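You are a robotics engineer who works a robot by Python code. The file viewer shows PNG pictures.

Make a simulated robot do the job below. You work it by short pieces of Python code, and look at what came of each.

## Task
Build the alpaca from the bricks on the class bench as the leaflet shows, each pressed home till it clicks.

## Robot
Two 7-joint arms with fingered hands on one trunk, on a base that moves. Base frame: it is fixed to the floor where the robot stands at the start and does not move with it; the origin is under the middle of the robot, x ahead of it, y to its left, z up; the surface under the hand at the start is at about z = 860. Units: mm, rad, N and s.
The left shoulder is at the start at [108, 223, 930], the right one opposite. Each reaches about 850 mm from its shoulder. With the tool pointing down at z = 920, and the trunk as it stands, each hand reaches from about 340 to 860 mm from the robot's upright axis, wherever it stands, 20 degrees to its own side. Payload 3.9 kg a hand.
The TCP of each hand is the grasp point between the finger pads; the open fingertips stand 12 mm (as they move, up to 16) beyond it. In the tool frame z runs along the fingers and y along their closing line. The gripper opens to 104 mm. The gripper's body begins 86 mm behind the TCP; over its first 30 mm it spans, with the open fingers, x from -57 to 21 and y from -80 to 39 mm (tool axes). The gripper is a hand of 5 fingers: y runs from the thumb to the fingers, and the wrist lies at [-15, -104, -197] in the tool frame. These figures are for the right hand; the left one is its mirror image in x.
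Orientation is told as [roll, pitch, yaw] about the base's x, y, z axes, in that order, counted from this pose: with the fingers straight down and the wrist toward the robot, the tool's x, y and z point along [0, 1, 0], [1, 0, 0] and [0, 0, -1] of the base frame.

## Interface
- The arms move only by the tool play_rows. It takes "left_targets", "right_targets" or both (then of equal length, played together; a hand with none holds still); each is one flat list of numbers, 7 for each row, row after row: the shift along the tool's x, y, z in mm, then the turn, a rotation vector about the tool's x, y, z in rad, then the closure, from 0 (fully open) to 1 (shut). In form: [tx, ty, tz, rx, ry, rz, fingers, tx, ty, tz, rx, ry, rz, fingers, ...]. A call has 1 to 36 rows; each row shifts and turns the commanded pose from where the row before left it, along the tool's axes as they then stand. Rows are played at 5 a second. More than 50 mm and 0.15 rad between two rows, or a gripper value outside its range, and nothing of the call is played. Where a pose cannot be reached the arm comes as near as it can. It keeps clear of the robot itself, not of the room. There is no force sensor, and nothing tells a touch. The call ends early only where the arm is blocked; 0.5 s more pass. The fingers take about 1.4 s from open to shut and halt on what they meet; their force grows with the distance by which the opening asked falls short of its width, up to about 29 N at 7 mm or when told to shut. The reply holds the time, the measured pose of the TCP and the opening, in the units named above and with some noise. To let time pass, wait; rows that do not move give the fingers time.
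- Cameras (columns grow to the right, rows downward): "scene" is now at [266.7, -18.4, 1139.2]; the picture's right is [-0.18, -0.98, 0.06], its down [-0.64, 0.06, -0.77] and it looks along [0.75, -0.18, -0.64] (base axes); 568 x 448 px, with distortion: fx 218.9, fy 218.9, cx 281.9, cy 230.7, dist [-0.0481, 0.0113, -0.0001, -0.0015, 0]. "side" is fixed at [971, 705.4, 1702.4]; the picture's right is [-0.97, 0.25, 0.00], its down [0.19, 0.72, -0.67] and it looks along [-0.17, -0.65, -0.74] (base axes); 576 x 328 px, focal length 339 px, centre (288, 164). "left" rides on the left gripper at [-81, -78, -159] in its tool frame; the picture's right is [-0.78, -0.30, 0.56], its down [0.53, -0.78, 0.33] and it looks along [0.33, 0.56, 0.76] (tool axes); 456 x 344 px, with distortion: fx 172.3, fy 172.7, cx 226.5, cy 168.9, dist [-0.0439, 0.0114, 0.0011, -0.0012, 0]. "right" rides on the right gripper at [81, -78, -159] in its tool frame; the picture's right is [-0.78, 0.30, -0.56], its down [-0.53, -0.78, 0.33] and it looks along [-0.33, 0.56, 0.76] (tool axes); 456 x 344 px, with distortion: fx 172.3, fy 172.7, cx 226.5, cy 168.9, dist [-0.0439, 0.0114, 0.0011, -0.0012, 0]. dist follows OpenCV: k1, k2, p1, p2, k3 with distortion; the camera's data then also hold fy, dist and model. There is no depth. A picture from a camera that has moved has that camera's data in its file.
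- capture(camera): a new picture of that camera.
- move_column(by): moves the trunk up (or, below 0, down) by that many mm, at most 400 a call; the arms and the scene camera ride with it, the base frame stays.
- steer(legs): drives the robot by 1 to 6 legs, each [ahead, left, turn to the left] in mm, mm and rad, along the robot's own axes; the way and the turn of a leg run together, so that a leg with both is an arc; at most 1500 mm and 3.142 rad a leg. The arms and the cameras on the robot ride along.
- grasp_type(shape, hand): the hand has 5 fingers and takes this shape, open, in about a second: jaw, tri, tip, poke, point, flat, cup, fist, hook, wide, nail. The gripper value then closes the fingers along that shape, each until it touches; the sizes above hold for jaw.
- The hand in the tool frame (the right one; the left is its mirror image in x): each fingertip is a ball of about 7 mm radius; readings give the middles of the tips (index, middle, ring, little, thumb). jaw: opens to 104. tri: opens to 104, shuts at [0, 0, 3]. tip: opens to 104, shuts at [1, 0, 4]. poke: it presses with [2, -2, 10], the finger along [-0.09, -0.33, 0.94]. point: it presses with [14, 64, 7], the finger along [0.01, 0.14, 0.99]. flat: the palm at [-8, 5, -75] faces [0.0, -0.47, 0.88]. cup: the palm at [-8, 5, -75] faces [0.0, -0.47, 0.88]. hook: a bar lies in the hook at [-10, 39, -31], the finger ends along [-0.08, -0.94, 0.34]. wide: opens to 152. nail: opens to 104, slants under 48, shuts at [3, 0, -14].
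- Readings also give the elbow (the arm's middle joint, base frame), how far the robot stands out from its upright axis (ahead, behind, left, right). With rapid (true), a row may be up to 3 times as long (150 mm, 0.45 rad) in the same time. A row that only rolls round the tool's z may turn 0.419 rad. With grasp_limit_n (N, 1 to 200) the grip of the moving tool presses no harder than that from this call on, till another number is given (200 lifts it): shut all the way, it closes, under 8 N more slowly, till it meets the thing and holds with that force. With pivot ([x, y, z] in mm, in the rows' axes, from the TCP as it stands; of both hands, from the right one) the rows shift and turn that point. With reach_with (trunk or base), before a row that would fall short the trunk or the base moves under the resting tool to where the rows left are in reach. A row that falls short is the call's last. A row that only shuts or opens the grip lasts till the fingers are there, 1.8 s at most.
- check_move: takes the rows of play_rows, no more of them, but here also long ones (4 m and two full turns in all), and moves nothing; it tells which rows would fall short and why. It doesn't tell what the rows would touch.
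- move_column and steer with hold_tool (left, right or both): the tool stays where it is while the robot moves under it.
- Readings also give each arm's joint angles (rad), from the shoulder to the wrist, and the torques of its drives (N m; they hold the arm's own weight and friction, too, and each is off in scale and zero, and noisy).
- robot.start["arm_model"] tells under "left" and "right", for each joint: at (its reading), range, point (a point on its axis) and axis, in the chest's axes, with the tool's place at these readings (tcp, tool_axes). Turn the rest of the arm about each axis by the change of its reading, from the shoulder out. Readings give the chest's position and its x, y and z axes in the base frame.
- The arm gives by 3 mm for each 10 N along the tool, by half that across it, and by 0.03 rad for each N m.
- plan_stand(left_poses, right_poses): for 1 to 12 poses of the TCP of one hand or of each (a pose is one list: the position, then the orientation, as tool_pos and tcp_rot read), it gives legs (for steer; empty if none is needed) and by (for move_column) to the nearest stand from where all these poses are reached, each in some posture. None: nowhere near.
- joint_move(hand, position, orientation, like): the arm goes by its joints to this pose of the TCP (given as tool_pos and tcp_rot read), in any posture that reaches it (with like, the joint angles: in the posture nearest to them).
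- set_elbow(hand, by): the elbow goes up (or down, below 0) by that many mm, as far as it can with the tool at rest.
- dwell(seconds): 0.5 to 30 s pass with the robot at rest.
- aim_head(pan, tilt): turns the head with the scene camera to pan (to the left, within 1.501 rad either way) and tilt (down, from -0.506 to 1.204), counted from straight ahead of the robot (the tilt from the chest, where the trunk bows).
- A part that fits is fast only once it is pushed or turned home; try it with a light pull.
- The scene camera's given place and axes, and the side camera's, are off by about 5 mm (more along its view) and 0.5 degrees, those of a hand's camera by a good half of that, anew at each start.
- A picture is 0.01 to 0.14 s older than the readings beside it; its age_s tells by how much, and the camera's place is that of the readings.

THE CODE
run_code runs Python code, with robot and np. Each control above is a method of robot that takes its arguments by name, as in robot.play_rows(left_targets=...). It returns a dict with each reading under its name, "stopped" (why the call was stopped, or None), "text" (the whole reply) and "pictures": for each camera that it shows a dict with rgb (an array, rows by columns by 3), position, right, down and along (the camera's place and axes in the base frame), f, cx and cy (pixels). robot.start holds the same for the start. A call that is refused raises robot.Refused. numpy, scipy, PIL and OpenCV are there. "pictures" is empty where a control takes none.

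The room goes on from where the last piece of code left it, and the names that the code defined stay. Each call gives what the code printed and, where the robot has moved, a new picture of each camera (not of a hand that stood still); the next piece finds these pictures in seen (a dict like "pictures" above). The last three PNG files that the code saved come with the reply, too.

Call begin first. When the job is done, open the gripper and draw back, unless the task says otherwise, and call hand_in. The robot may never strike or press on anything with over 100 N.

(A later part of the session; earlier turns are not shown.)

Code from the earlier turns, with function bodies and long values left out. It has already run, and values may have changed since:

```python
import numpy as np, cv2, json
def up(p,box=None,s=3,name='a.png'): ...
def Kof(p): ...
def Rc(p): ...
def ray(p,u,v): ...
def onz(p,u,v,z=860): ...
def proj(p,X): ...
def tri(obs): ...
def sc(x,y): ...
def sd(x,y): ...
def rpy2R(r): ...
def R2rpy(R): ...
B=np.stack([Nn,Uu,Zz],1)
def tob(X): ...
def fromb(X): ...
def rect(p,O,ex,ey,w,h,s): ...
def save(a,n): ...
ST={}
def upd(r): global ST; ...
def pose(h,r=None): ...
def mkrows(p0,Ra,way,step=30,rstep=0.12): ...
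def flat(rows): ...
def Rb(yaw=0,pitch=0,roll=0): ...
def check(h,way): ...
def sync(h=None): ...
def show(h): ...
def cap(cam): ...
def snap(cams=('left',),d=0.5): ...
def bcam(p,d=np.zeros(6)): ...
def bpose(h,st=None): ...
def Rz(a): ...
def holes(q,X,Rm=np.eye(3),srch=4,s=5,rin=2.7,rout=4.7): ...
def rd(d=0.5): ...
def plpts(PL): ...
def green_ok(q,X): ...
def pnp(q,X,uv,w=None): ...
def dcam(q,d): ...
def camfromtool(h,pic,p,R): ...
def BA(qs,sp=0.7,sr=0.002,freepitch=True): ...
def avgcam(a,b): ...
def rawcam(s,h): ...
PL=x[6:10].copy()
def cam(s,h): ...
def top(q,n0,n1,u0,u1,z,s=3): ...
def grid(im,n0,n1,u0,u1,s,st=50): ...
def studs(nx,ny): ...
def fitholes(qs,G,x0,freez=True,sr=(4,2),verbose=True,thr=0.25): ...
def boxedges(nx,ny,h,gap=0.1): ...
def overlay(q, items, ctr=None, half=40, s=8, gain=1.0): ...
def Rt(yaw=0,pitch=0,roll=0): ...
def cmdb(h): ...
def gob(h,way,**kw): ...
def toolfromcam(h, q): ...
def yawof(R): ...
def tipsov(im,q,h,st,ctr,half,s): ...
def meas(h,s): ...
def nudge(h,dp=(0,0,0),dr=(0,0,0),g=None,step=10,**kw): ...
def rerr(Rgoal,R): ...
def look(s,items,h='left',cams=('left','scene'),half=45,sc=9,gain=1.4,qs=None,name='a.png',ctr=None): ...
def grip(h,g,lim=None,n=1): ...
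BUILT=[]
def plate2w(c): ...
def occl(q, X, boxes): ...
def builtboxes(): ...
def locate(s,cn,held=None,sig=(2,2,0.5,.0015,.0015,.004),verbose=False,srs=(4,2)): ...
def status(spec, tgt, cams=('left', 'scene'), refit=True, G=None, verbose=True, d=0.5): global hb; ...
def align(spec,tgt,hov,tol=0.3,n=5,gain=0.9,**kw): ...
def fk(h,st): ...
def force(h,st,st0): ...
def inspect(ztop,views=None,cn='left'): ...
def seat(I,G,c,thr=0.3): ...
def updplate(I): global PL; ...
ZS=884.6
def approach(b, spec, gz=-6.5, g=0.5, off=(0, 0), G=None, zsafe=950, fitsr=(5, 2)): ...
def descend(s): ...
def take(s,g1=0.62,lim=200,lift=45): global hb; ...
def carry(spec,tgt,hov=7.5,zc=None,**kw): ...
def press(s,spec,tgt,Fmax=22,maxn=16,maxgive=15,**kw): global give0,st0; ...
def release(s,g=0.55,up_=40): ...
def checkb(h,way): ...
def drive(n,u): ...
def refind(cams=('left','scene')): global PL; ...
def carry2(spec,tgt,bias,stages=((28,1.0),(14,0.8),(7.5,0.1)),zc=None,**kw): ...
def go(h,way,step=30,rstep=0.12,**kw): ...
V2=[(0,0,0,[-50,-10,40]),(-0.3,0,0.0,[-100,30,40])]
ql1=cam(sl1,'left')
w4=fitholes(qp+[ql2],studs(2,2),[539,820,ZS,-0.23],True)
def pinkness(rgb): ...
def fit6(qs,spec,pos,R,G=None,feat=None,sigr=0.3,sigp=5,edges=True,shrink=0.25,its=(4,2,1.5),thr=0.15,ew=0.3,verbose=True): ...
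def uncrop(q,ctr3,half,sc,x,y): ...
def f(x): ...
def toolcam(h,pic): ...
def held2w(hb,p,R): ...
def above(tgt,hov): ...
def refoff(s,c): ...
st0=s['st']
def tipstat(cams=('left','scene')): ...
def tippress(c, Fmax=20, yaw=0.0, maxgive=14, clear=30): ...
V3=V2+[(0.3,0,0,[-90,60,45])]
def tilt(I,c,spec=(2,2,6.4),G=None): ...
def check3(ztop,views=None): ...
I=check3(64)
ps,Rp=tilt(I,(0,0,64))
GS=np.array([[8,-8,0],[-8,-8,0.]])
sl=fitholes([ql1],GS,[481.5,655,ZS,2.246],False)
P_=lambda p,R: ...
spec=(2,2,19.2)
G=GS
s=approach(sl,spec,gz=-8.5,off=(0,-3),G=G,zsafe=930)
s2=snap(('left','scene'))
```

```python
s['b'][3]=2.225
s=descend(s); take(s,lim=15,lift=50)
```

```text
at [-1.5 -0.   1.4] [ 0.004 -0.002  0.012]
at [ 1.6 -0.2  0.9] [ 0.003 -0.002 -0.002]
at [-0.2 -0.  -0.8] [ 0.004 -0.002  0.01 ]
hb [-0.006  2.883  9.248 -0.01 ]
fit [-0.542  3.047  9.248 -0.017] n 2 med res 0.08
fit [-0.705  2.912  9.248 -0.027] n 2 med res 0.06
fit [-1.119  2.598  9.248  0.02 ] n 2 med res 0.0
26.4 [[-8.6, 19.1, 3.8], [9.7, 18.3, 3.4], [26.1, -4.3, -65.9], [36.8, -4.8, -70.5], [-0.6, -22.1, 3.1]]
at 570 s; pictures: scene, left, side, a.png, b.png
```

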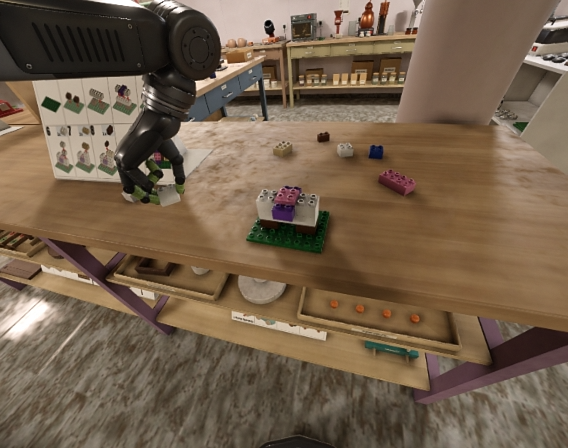

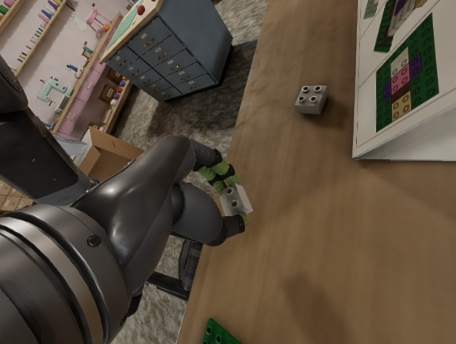

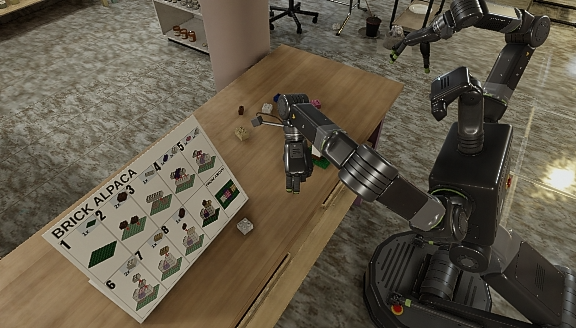

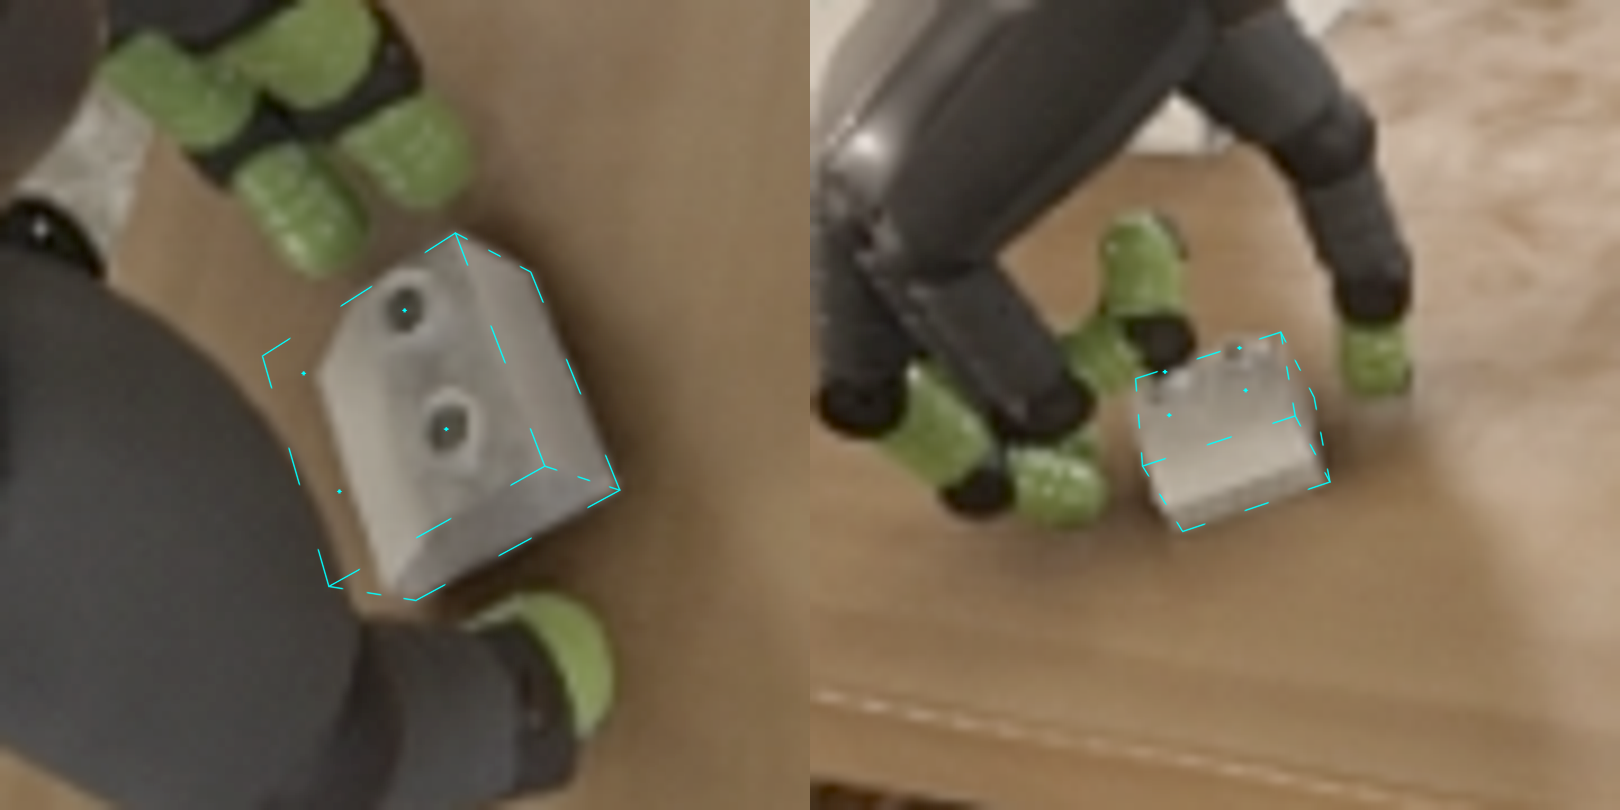

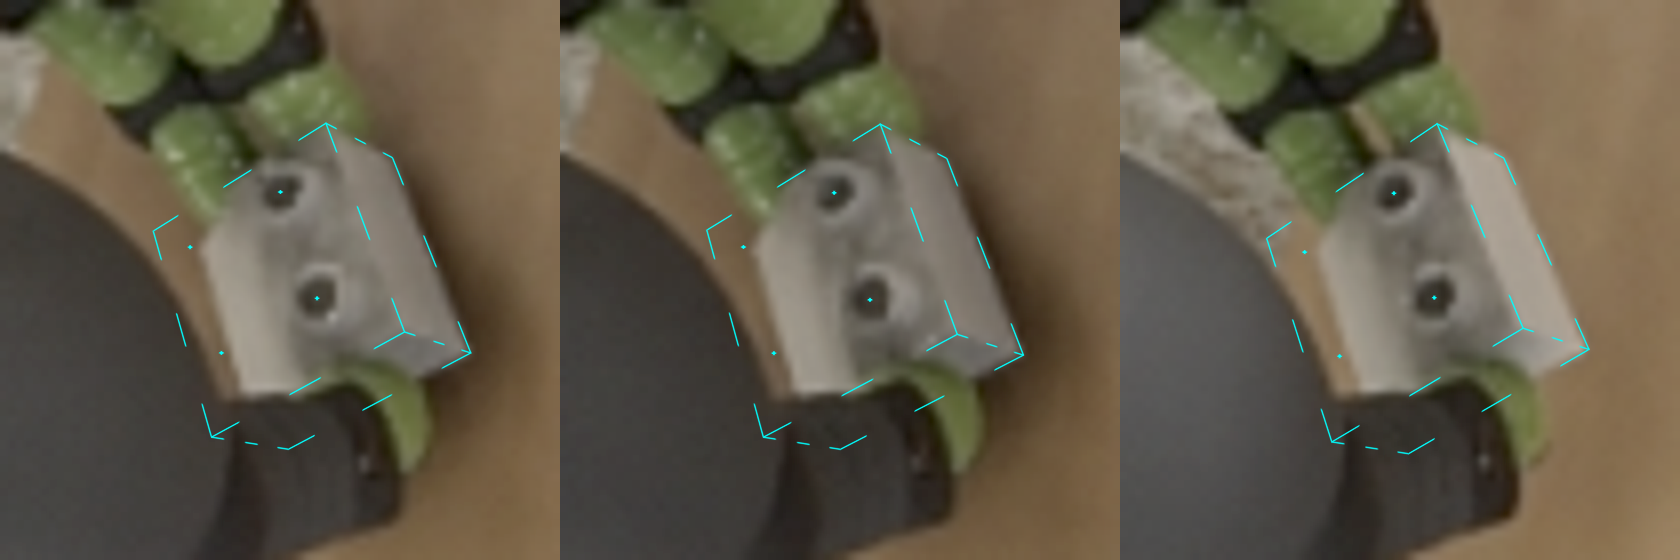

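```python
gob('left',[(np.array([481,655,950.]),Rt(2.23),1),(np.array([478,640,975.]),Rt(1.2),1),(np.array([490,590,990.]),Rt(0.4),1),(np.array([500,540,990.]),Rt(-0.05),1)],step=20,rstep=0.08)
print(ST['left_joint angles'],tob(ST['left_elbow']))
tgt=(0.65,32.15,76.8)
s=carry2(spec,tgt,(0,2.5),stages=((20,1.0),(12,0.6),(7.5,0.25)),zc=980,G=G)
```

```text
[2.637, 0.871, -1.609, 1.876, 1.63, -1.538, 0.96] [ 248.259  804.069 1074.6  ]
stage 20
err [ 0.24 -1.88 27.02] rot [-0.002 -0.001 -0.024] | n 17 e [ 0.3 -0.5 -0.1] | dh [ 0.23  0.38  0.   -0.03] | cmd-meas [0.1 2.3 1. ]
err [-0.04  1.11 19.96] rot [-0.001  0.    -0.008] | n 17 e [ 0.8  0.2 -0.1] | dh [-0.01  0.02  0.   -0.  ] | cmd-meas [0.1 1.  1.7]
err [ 0.39 -0.27 18.57] rot [-0.001  0.002  0.002] | n 16 e [-0.1 -0.4 -0.7] | dh [-0. -0.  0.  0.] | cmd-meas [-0.3  1.4  3.1]
stage 12
err [ 0.33  0.78 18.74] rot [-0.001  0.002  0.001] | n 17 e [-0.2 -0.5 -0.5] | dh [ 0.01  0.    0.   -0.  ] | cmd-meas [-0.3  1.3  3. ]
err [ 0.1   1.34 12.9 ] rot [-0.001  0.002  0.006] | n 17 e [ 0.2 -0.1 -0.2] | dh [ 0.04 -0.07 -0.    0.01] | cmd-meas [-0.4 -0.   2.8]
err [ 0.5   0.47 11.52] rot [-0.001  0.004 -0.018] | n 17 e [ 0.4 -0.4 -0.1] | dh [ 0.12  0.41 -0.   -0.01] | cmd-meas [-0.7  0.1  3.3]
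stage 7.5
err [ 0.36  1.27 11.65] rot [-0.001  0.003 -0.012] | n 17 e [ 0.3 -0.5 -0.1] | dh [-0.03 -0.06 -0.    0.01] | cmd-meas [-0.6  0.1  3.2]
err [-0.66 -0.43  8.58] rot [ 0.001  0.004 -0.027] | n 16 e [-0.1 -1.2  0.1] | dh [ 0.09 -0.35 -0.   -0.02] | cmd-meas [0.3 0.4 3.2]
err [-0.67 -0.18  7.83] rot [ 0.002 -0.004  0.047] | n 16 e [-0.5  0.1 -0.5] | dh [-0.55 -0.42  0.    0.06] | cmd-meas [0.1 0.  3.1]
err [-0.44 -0.54  6.61] rot [ 0.001 -0.003  0.02 ] | n 17 e [ 0.6 -0.2  0. ] | dh [ 0.04 -0.04  0.   -0.  ] | cmd-meas [0.5 0.5 4.1]
err [-0.   -0.52  6.59] rot [-0.001  0.007 -0.02 ] | n 17 e [0.8 0.4 0.2] | dh [ 0.25  0.15  0.   -0.02] | cmd-meas [0.8 1.1 4.8]
at 588 s; pictures: scene, left, side, a.png
```

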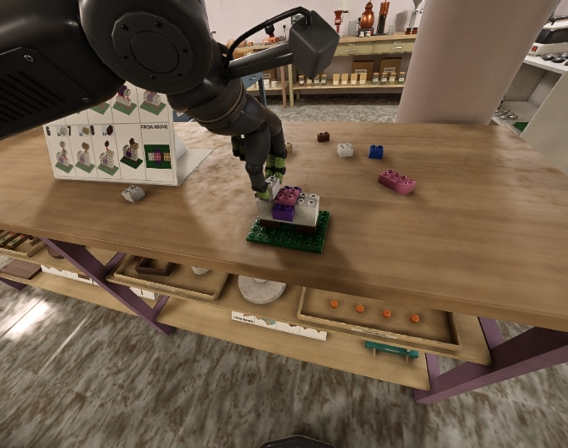

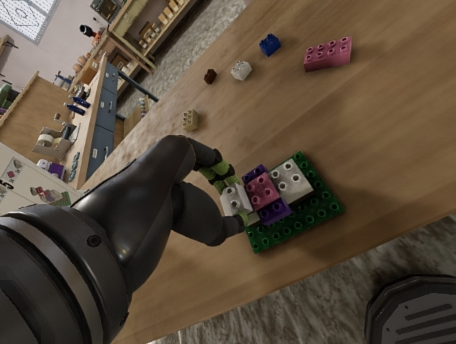

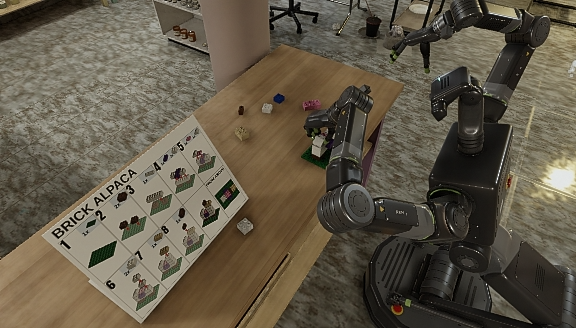

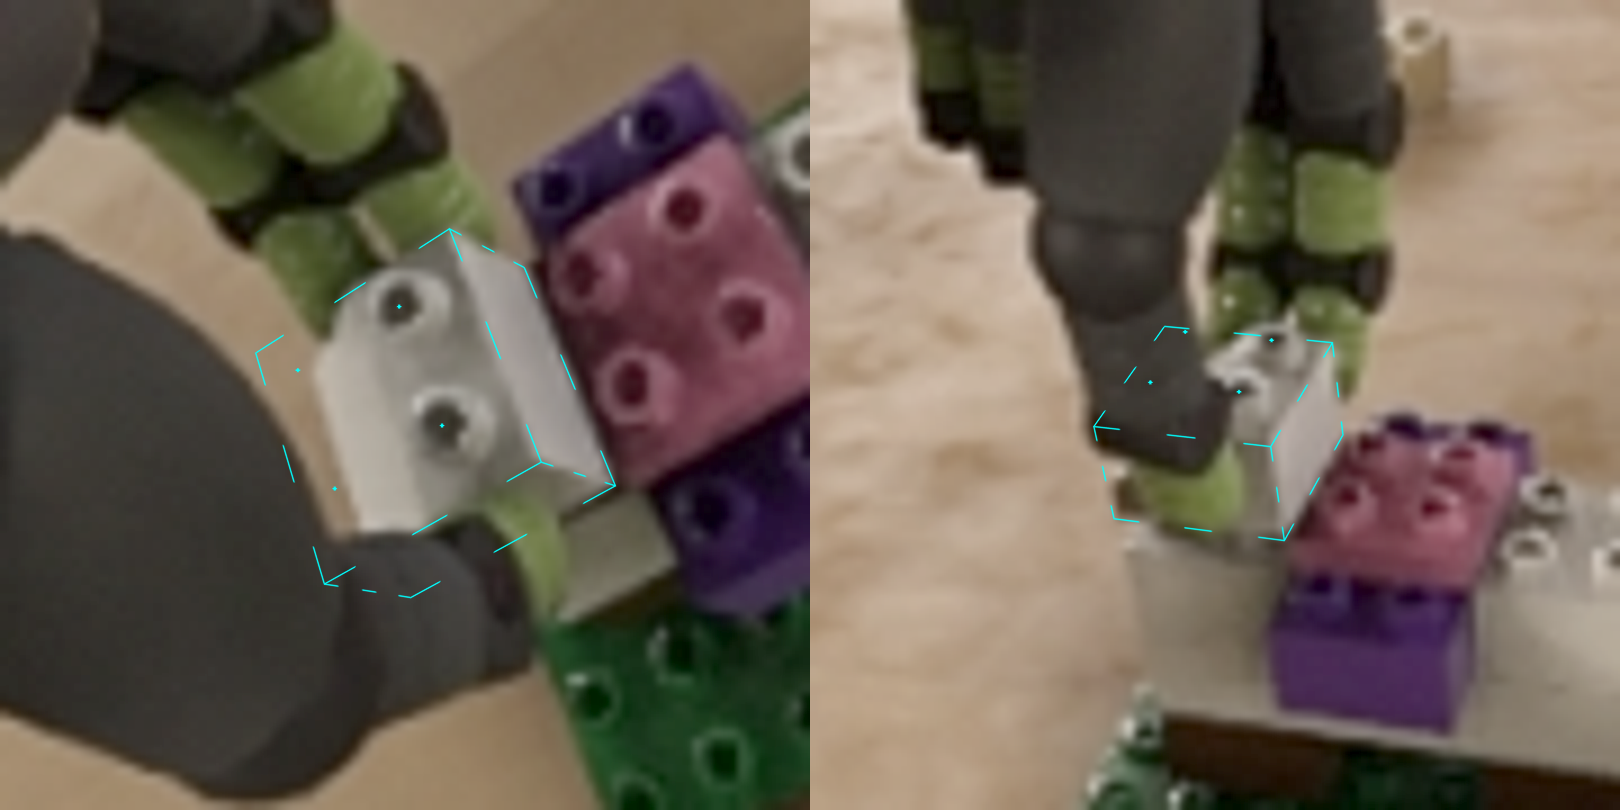

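```python
s=press(s,spec,(0.85,32.6,76.8),Fmax=18,G=G)
```

```text
err [-0.54  0.08  6.57] rot [-0.     0.007 -0.015] F [ 0.4 -0.1 -0.7] give 1.5 hb [-0.95  2.58  9.25  0.  ]
err [0.47 0.19 4.16] rot [-0.001  0.008 -0.024] F [ 0.7 -0.4 -1.1] give 0.6 hb [-0.93  2.64  9.25 -0.01]
err [0.09 0.45 3.46] rot [-0.001  0.007 -0.016] F [ 0.3 -0.2 -0.7] give 1.4 hb [-0.98  2.63  9.25 -0.  ]
err [ 0.33 -0.2   2.58] rot [-0.     0.006 -0.007] F [0.8 0.6 1. ] give 2.0 hb [-0.86  2.35  9.25  0.  ]
err [ 0.6  -0.08  1.81] rot [-0.     0.005 -0.017] F [-0.9  0.1  5. ] give 2.7 hb [-0.71  2.3   9.25 -0.  ]
err [ 0.78 -0.04  1.22] rot [-0.001  0.004 -0.018] F [-1.5 -0.   6.9] give 3.6 hb [-0.69  2.33  9.25 -0.  ]
err [ 0.63 -0.38  0.01] rot [-0.001  0.005 -0.003] F [-2.1  0.3  8.1] give 4.6 hb [-0.84  2.16  9.25  0.01]
err [ 0.37 -0.23 -1.48] rot [-0.002  0.004  0.011] F [-0.4  1.   9.2] give 5.3 hb [-1.    2.44  9.25  0.02]
err [ 0.75  0.29 -1.71] rot [-0.003  0.003 -0.014] F [-1.6  0.5 10.7] give 7.3 hb [-0.64  2.91  9.25 -0.  ]
err [ 1.05  0.6  -2.58] rot [-0.004 -0.    -0.003] F [-1.5  0.1 12.9] give 8.6 hb [-0.32  3.42  9.25  0.01]
err [ 1.45  1.02 -2.96] rot [-0.004 -0.004 -0.042] F [-1.7  0.8 16.3] give 10.5 hb [ 0.27  3.99  9.25 -0.03]
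err [ 2.04  1.44 -4.24] rot [-0.004 -0.005 -0.012] F [-0.6  1.1 18.9] give 11.4 hb [0.32 4.65 9.25 0.  ]
at 600 s; pictures: scene, left, side, a.png
```

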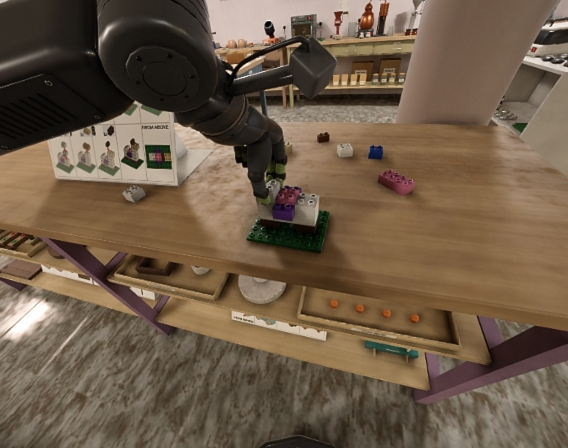

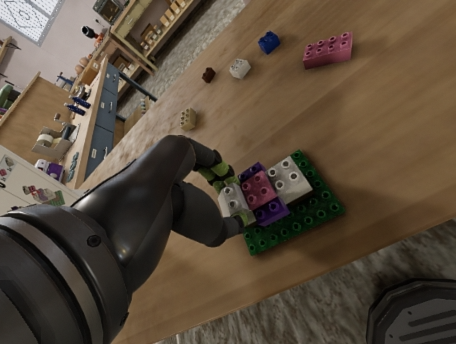

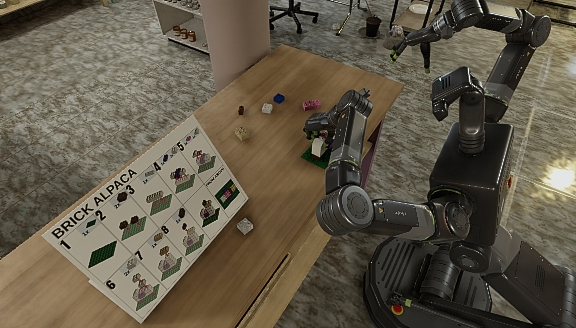

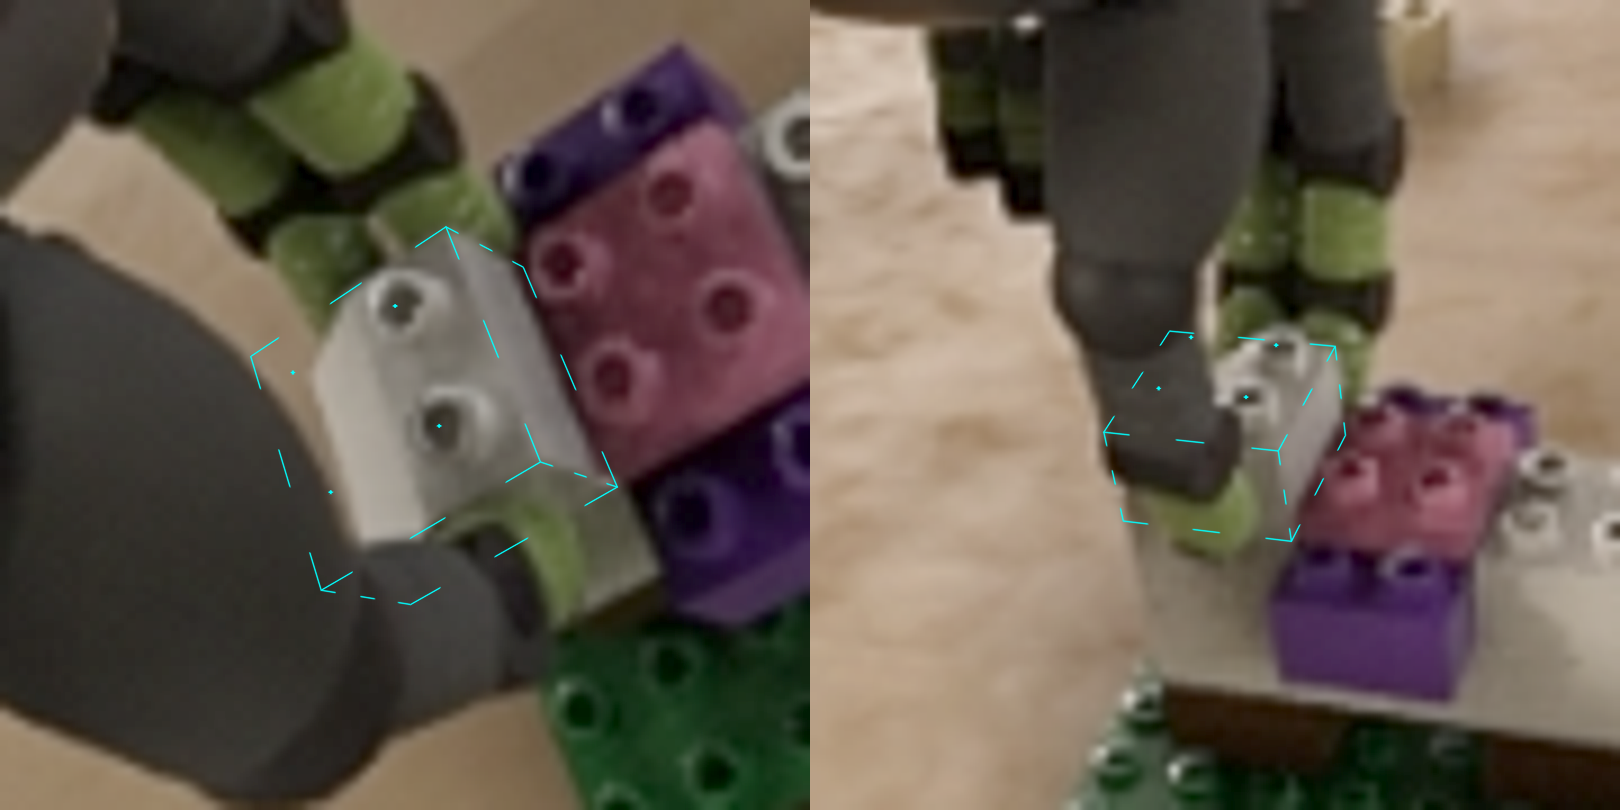

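```python
release(s); BUILT.append((2,2,19.2,0,32,76.8))
I=check3(76.8); seat(I,GS,(0,32,76.8)); ps,Rp=tilt(I,(0,0,64)); tilt(I,(0,-32,57.6))
save(np.hstack([overlay(s_['q'],[(2,2,19.2,plate2w((0.8,32.2,76.6)),Rz(PL[3]))],None,27,8,1.3) for s_ in I]),'a.png')
```

```text
left studs 13 inl 13 e [-1.199  1.001 -0.459] [-0.299 -0.125  0.97 ]
left studs 17 inl 17 e [-0.759 -0.406  0.133] [-0.655  0.587  2.89 ]
left studs 16 inl 16 e [-0.222 -0.044  0.462] [-0.057  0.029  0.12 ]
scene studs 12 inl 10 e [-1.887 -0.024  0.228] [-0.422 -0.445  6.603]
plate [495.326 440.572 871.838  -0.058] moved [ 1.  -0.1] -0.003
seat (0, 32, 76.8) [ 0.76  0.37 -0.23] -0.001
tilt (0, 0, 64) [ 0.72  0.22 -0.51] [ 0.008 -0.004  0.013]
tilt (0, -32, 57.6) [ 0.73  0.16 -0.3 ] [ 0.016 -0.014  0.005]
at 610 s; pictures: scene, left, side, a.png
```

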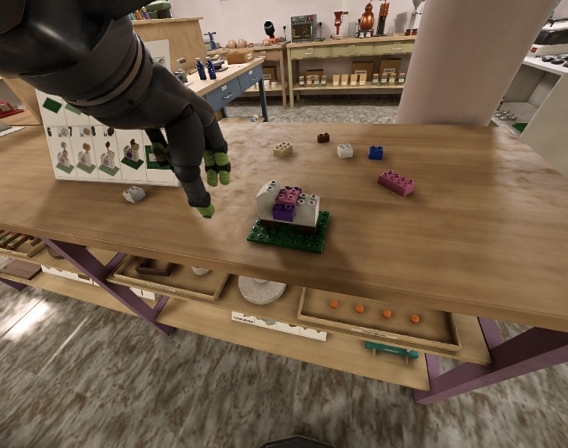

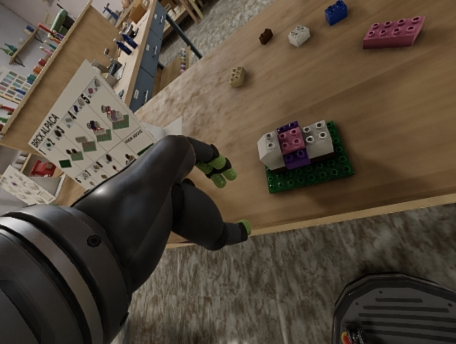

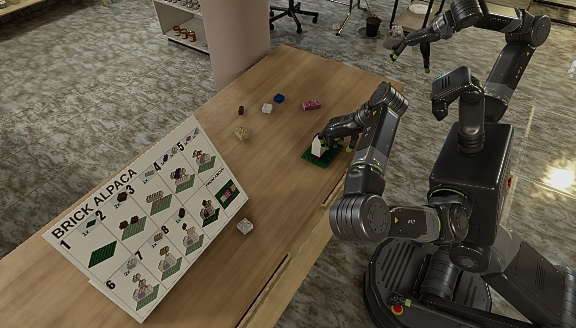

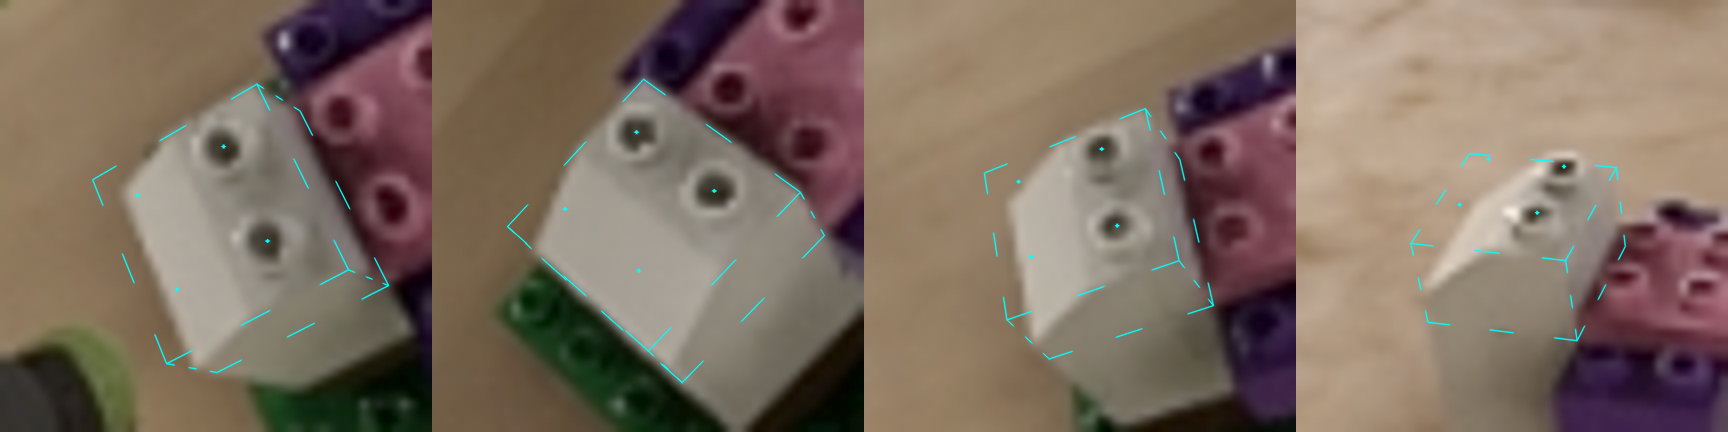

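```python
spec=(2,2,19.2); G=studs(2,2); b=np.r_[w4[:2],ZS+0.2,w4[3]+np.pi/2]
way=[(np.array([470,620,1000.]),Rt(0.4),0.5),(np.array([490,780,950.]),Rt(1.2),0.5),(np.r_[b[:2],925],Rt(b[3]),0.5),(np.r_[b[:2],878],Rt(b[3]),0.5)]
t=checkb('left',way); print(t.split('\n')[0])
assert 'every row' in t
gob('left',way[:3],rstep=0.1)
s=approach(b,spec,zsafe=920); s=descend(s)
```

```text
every row is in reach
fit [540.442 820.488 884.8     1.326] n 4 med res 0.03
fit [540.495 820.688 884.8     1.334] n 4 med res 0.04
over [ 0.5 -1.4 24.2] [ 0.001 -0.002  1.327]
at [ 0.8 -0.1  1.4] [-0.004  0.007 -0.006]
at [ 0.  -0.3  0.8] [-0.002  0.008  0.007]
at [ 0.  -0.3  0.8] [-0.002  0.008  0.007]
at 621 s; pictures: scene, left, side, a.png
```

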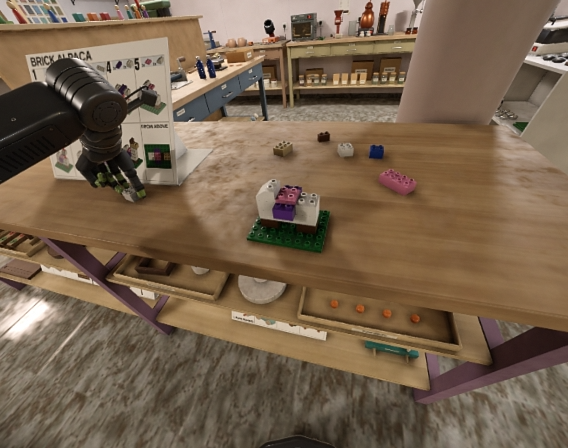

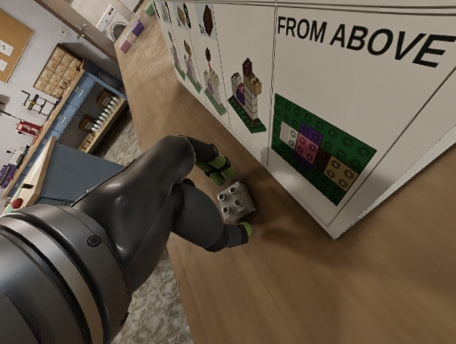

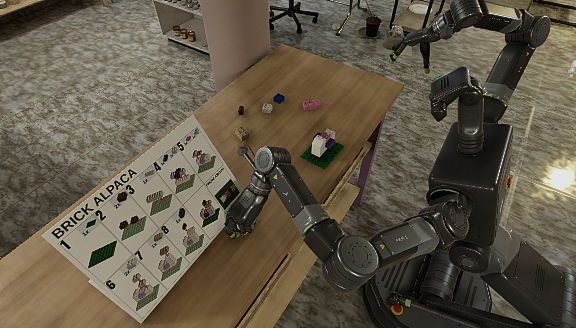

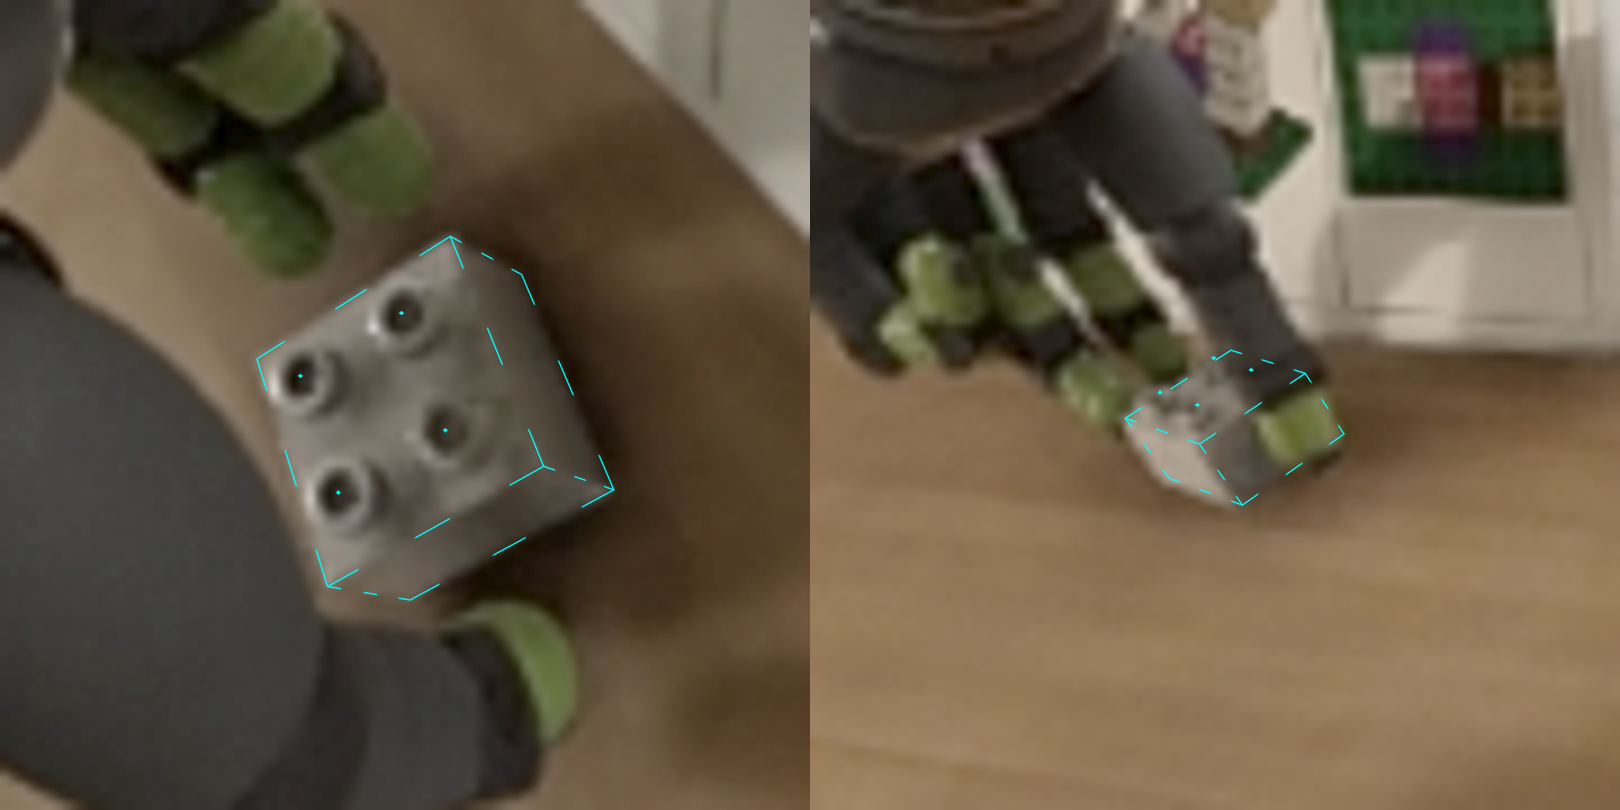

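```python
take(s,lim=17,lift=45)
gob('left',[(np.array([490,780,950.]),Rt(1.2),1),(np.array([490,620,995.]),Rt(0.4),1),(np.array([500,540,995.]),Rt(-0.05),1)],step=20,rstep=0.08)
tgt=(0.7,-32.0,76.8)
s=carry2(spec,tgt,(0,-2.5),stages=((20,1.0),(12,0.6),(7.5,0.25)),zc=990)
```

```text
hb [ 0.202  0.079  5.721 -0.007]
fit [0.752 0.168 5.721 0.013] n 4 med res 0.07
fit [ 0.725  0.29   5.721 -0.012] n 4 med res 0.05
fit [ 0.585 -0.216  5.721  0.009] n 4 med res 0.02
25.5 [[-8.7, 20.5, 4.3], [8.5, 19.9, 5.0], [24.9, -4.0, -66.0], [37.0, -6.3, -70.0], [-1.0, -21.3, 3.5]]
stage 20
err [ 0.3  -2.15 23.75] rot [ 0.003 -0.     0.013] | n 16 e [ 0.5  0.1 -1. ] | dh [-0.21  0.25  0.    0.01] | cmd-meas [-0.4  2.4  4.2]
err [ 0.54  0.73 20.61] rot [0.001 0.001 0.006] | n 17 e [ 0.  -0.4  0.5] | dh [0.01 0.   0.   0.  ] | cmd-meas [-0.9  1.5  4. ]
err [-0.23  0.39 19.84] rot [ 0.002  0.001 -0.028] | n 17 e [-0.3  0.7 -0.6] | dh [-0.13  0.52  0.   -0.03] | cmd-meas [-0.7  1.7  4.2]
stage 12
err [-0.3  -0.49 19.8 ] rot [ 0.002  0.001 -0.027] | n 18 e [-0.3  0.7 -0.7] | dh [-0.03  0.03  0.    0.  ] | cmd-meas [-0.7  1.6  4.3]
err [-0.1   0.86 12.35] rot [ 0.003  0.003 -0.011] | n 17 e [ 0.1  0.1 -0.3] | dh [-0.02 -0.02  0.   -0.  ] | cmd-meas [-0.7  0.7  4.7]
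err [ 0.02 -0.68 11.99] rot [0.002 0.004 0.022] | n 16 e [ 0.2  0.4 -0.2] | dh [-0.11 -0.49  0.    0.02] | cmd-meas [-0.8  1.   4.7]
stage 7.5
err [ 0.01 -1.57 11.97] rot [0.002 0.003 0.021] | n 17 e [ 0.2  0.4 -0.3] | dh [ 0.01 -0.01  0.   -0.  ] | cmd-meas [-0.8  1.   4.8]
err [ 0.57 -0.68  8.77] rot [0.003 0.003 0.016] | n 17 e [ 0.1 -0.1 -0.3] | dh [-0.01 -0.    0.    0.  ] | cmd-meas [-1.4  1.3  4.6]
err [-0.17 -0.03  7.76] rot [0.    0.001 0.003] | n 18 e [-0.1  0.4 -0.6] | dh [ 0.01 -0.02  0.   -0.  ] | cmd-meas [-1.1  1.1  4.7]
at 644 s; pictures: scene, left, side, b.png, a.png
```

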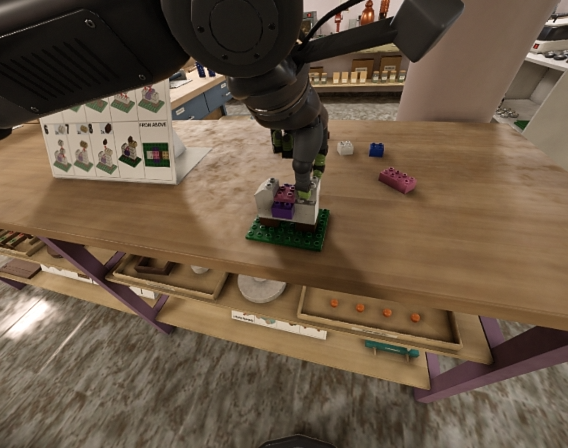

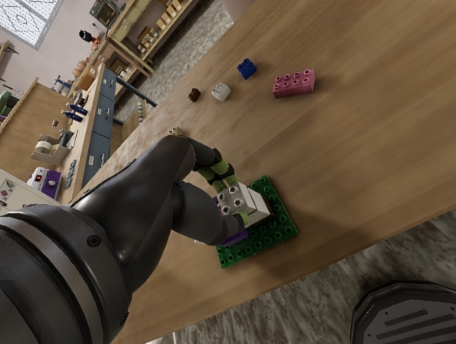

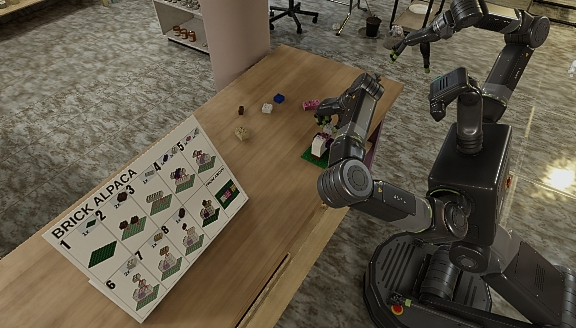

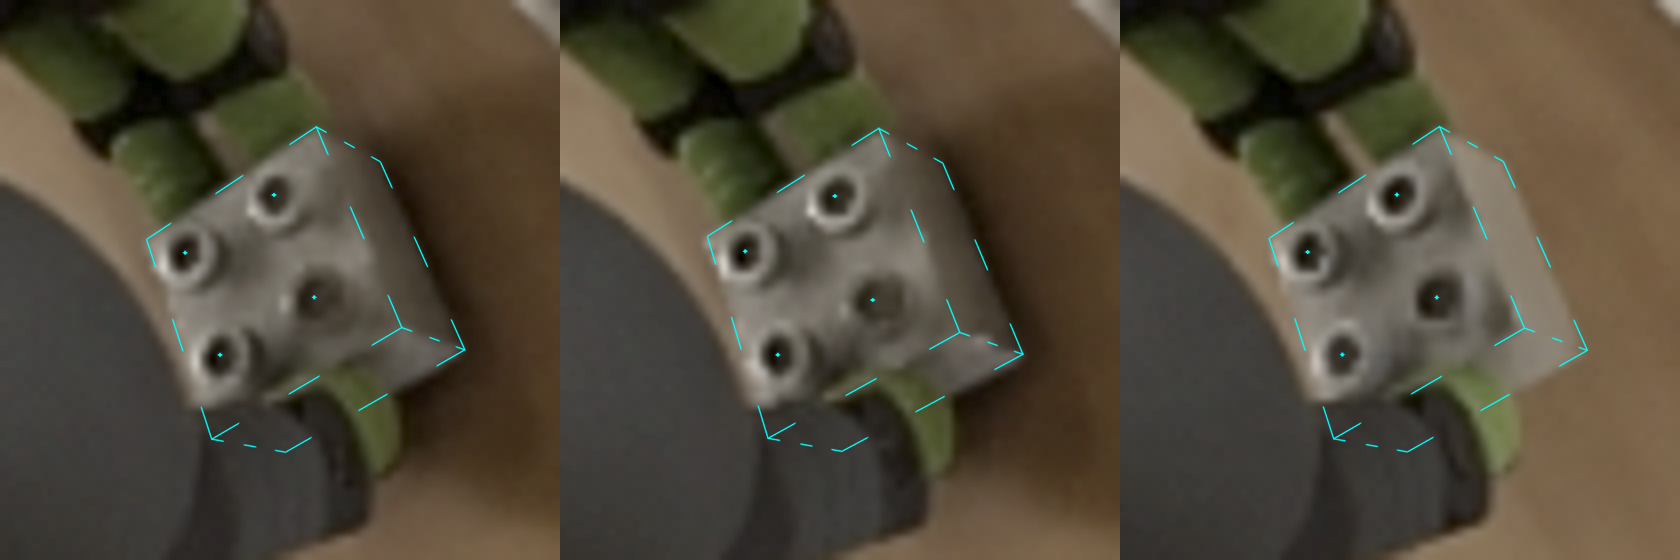

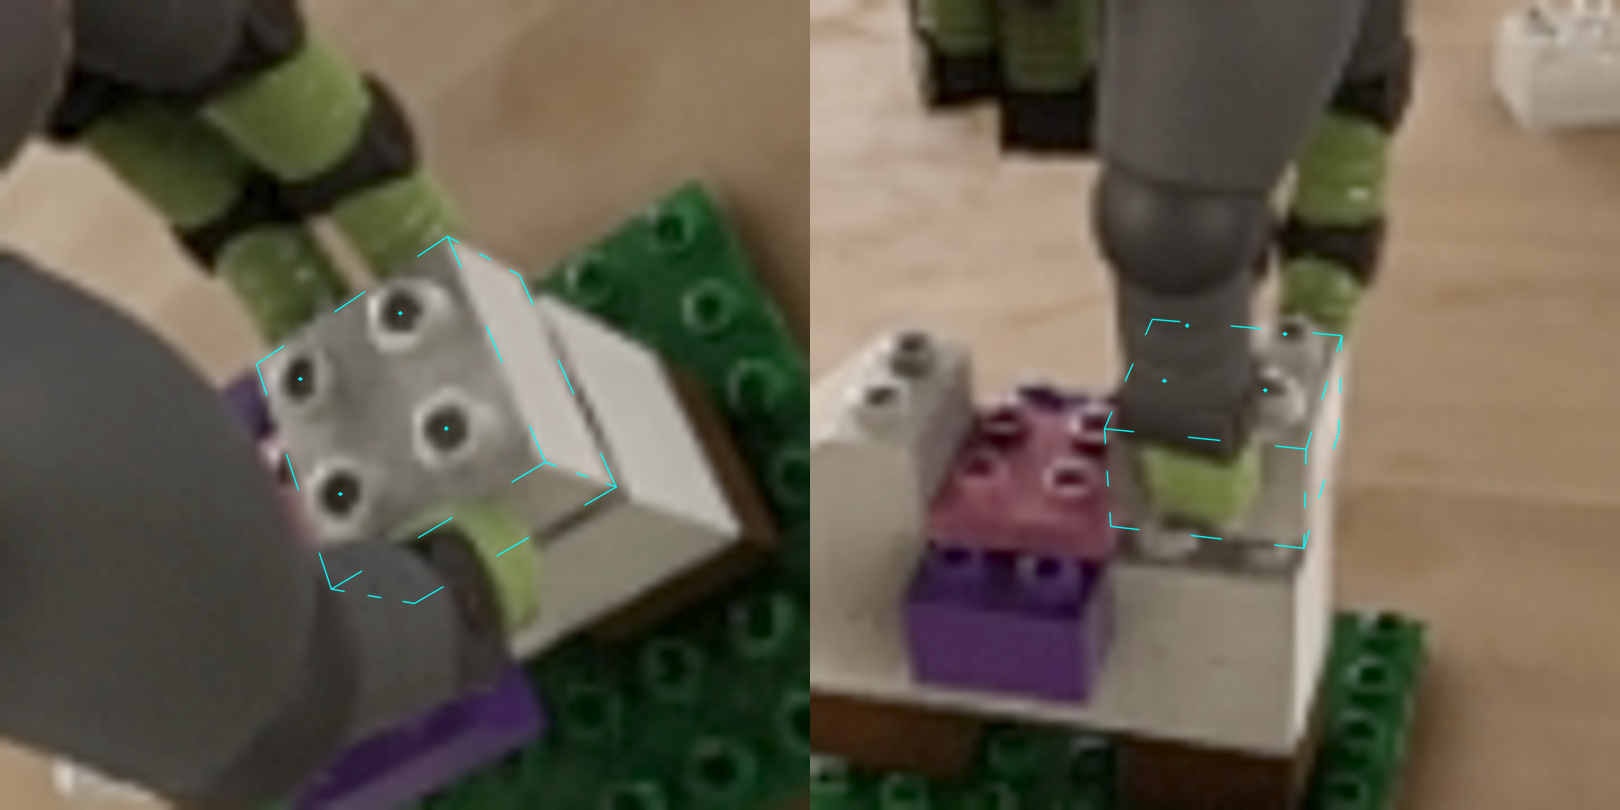

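```python
s=press(s,spec,(0.8,-32.2,76.8),Fmax=18)
ok=s['err'][2]<0.3
if ok:
    release(s); BUILT.append((2,2,19.2,0,-32,76.8))
    I=check3(76.8,V2); tilt(I,(0,-32,76.8)); seat(I,GS,(0,32,76.8))
    save(np.hstack([overlay(s_['q'],[(2,2,19.2,plate2w((0.8,-31.8,76.6)),Rz(PL[3]))],None,30,9,1.3) for s_ in I]),'b.png')
```

```text
err [-0.5  -0.35  6.5 ] rot [0.001 0.    0.001] F [-0.   0.2  0.3] give 0.2 hb [0.08 0.09 5.72 0.02]
err [-0.29 -0.69  5.05] rot [0.001 0.003 0.01 ] F [0.1 0.3 0.1] give 0.3 hb [0.1  0.32 5.72 0.03]
err [-0.66 -0.6   3.9 ] rot [0.    0.002 0.009] F [0.1 0.1 0. ] give 0.6 hb [0.1  0.32 5.72 0.03]
err [ 0.16 -0.14  2.9 ] rot [0.    0.002 0.006] F [ 0.1  0.2 -0.2] give 1.1 hb [0.08 0.34 5.72 0.02]
err [0.22 0.06 2.13] rot [ 0.001  0.001 -0.016] F [ 0.5 -0.1  2.5] give 1.9 hb [0.51 0.62 5.72 0.  ]
err [0.35 0.11 2.08] rot [-0.     0.    -0.015] F [0.9 0.2 4.3] give 3.3 hb [0.7  0.72 5.72 0.  ]
err [0.46 0.33 1.53] rot [ 0.    -0.004 -0.022] F [0.8 0.4 8.4] give 5.0 hb [ 0.97  1.    5.72 -0.01]
err [0.79 0.43 0.98] rot [-0.001 -0.004 -0.021] F [-1.5  0.6 11.8] give 6.6 hb [ 0.88  1.09  5.72 -0.01]
err [1.02 0.6  0.82] rot [-0.003 -0.006 -0.016] F [-0.   1.1 15.2] give 8.7 hb [ 1.21  1.34  5.72 -0.  ]
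err [1.07 0.6  0.56] rot [-0.002 -0.007 -0.015] F [ 1.2  0.3 17.1] give 10.6 hb [1.37 1.19 5.72 0.  ]
err [1.17 0.76 0.46] rot [-0.004 -0.01  -0.017] F [ 0.8  1.4 20.7] give 12.7 hb [ 1.62  1.44  5.72 -0.  ]
at 655 s; pictures: scene, left, side, a.png
```

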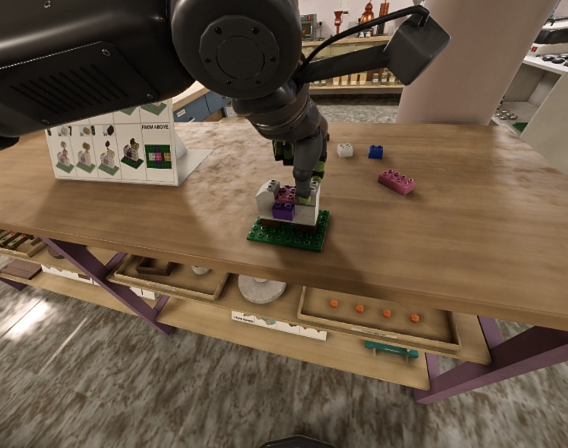

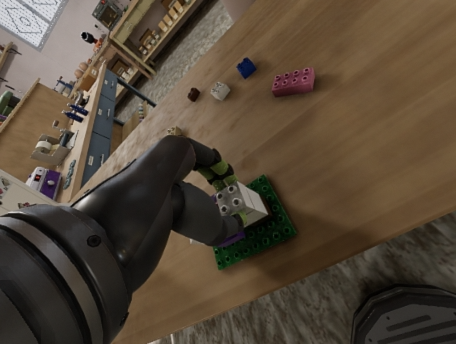

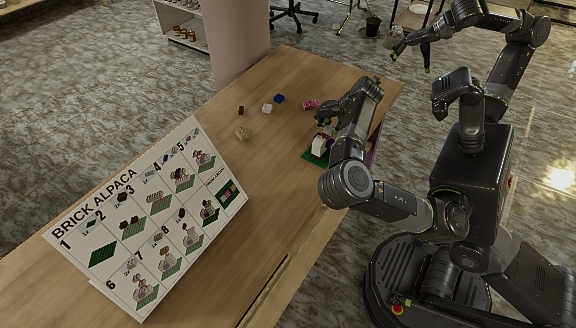

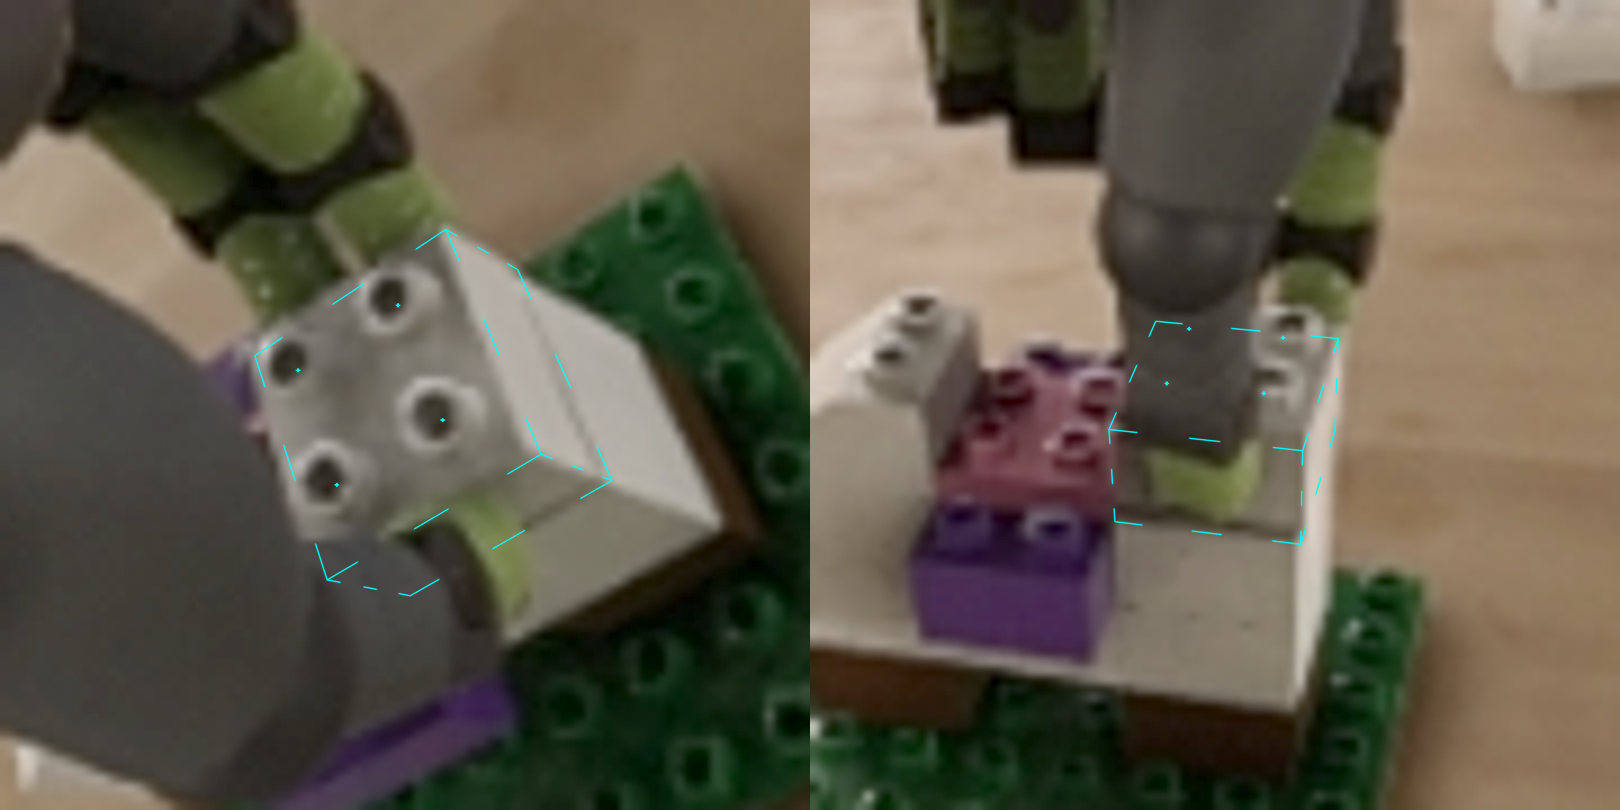

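```python
def two(s,tgt,G=None):
    G=studs(2,2) if G is None else G
    x2=fitholes([s['qs']['left'],s['qs']['scene']],G,np.r_[s['item'][3]+[-0.7,-0.7,1.5],PL[3]],True,(2,1.5),False,thr=0.35); print('two-view',((x2[:3]-plate2w(tgt))@Rz(PL[3])).round(2),round(x2[3]-PL[3],3))
two(s,(0.75,-31.85,76.55))
nudge('left',(0,0,8),step=3); s=status(spec,(0.75,-31.85,76.55)); print(force('left',s['st'],st0)); two(s,(0.75,-31.85,76.55))
look(s,[(*spec,plate2w((0.75,-31.85,79.3)),Rz(PL[3]))],qs=s['qs'],half=35,sc=11)
```

```text
two-view [-0.41 -1.22  3.81] -0.016
err [0.8  0.04 1.68] rot [-0.    -0.004 -0.015] | n 18 e [-0.6 -0.2 -0.9] | dh [-0.48 -0.42  0.    0.  ] | cmd-meas [-0.4  1.9 -1. ]
[ 0.544  0.473 10.312]
two-view [-0.33 -1.16  3.95] -0.021
at 656 s; pictures: scene, side, a.png
```

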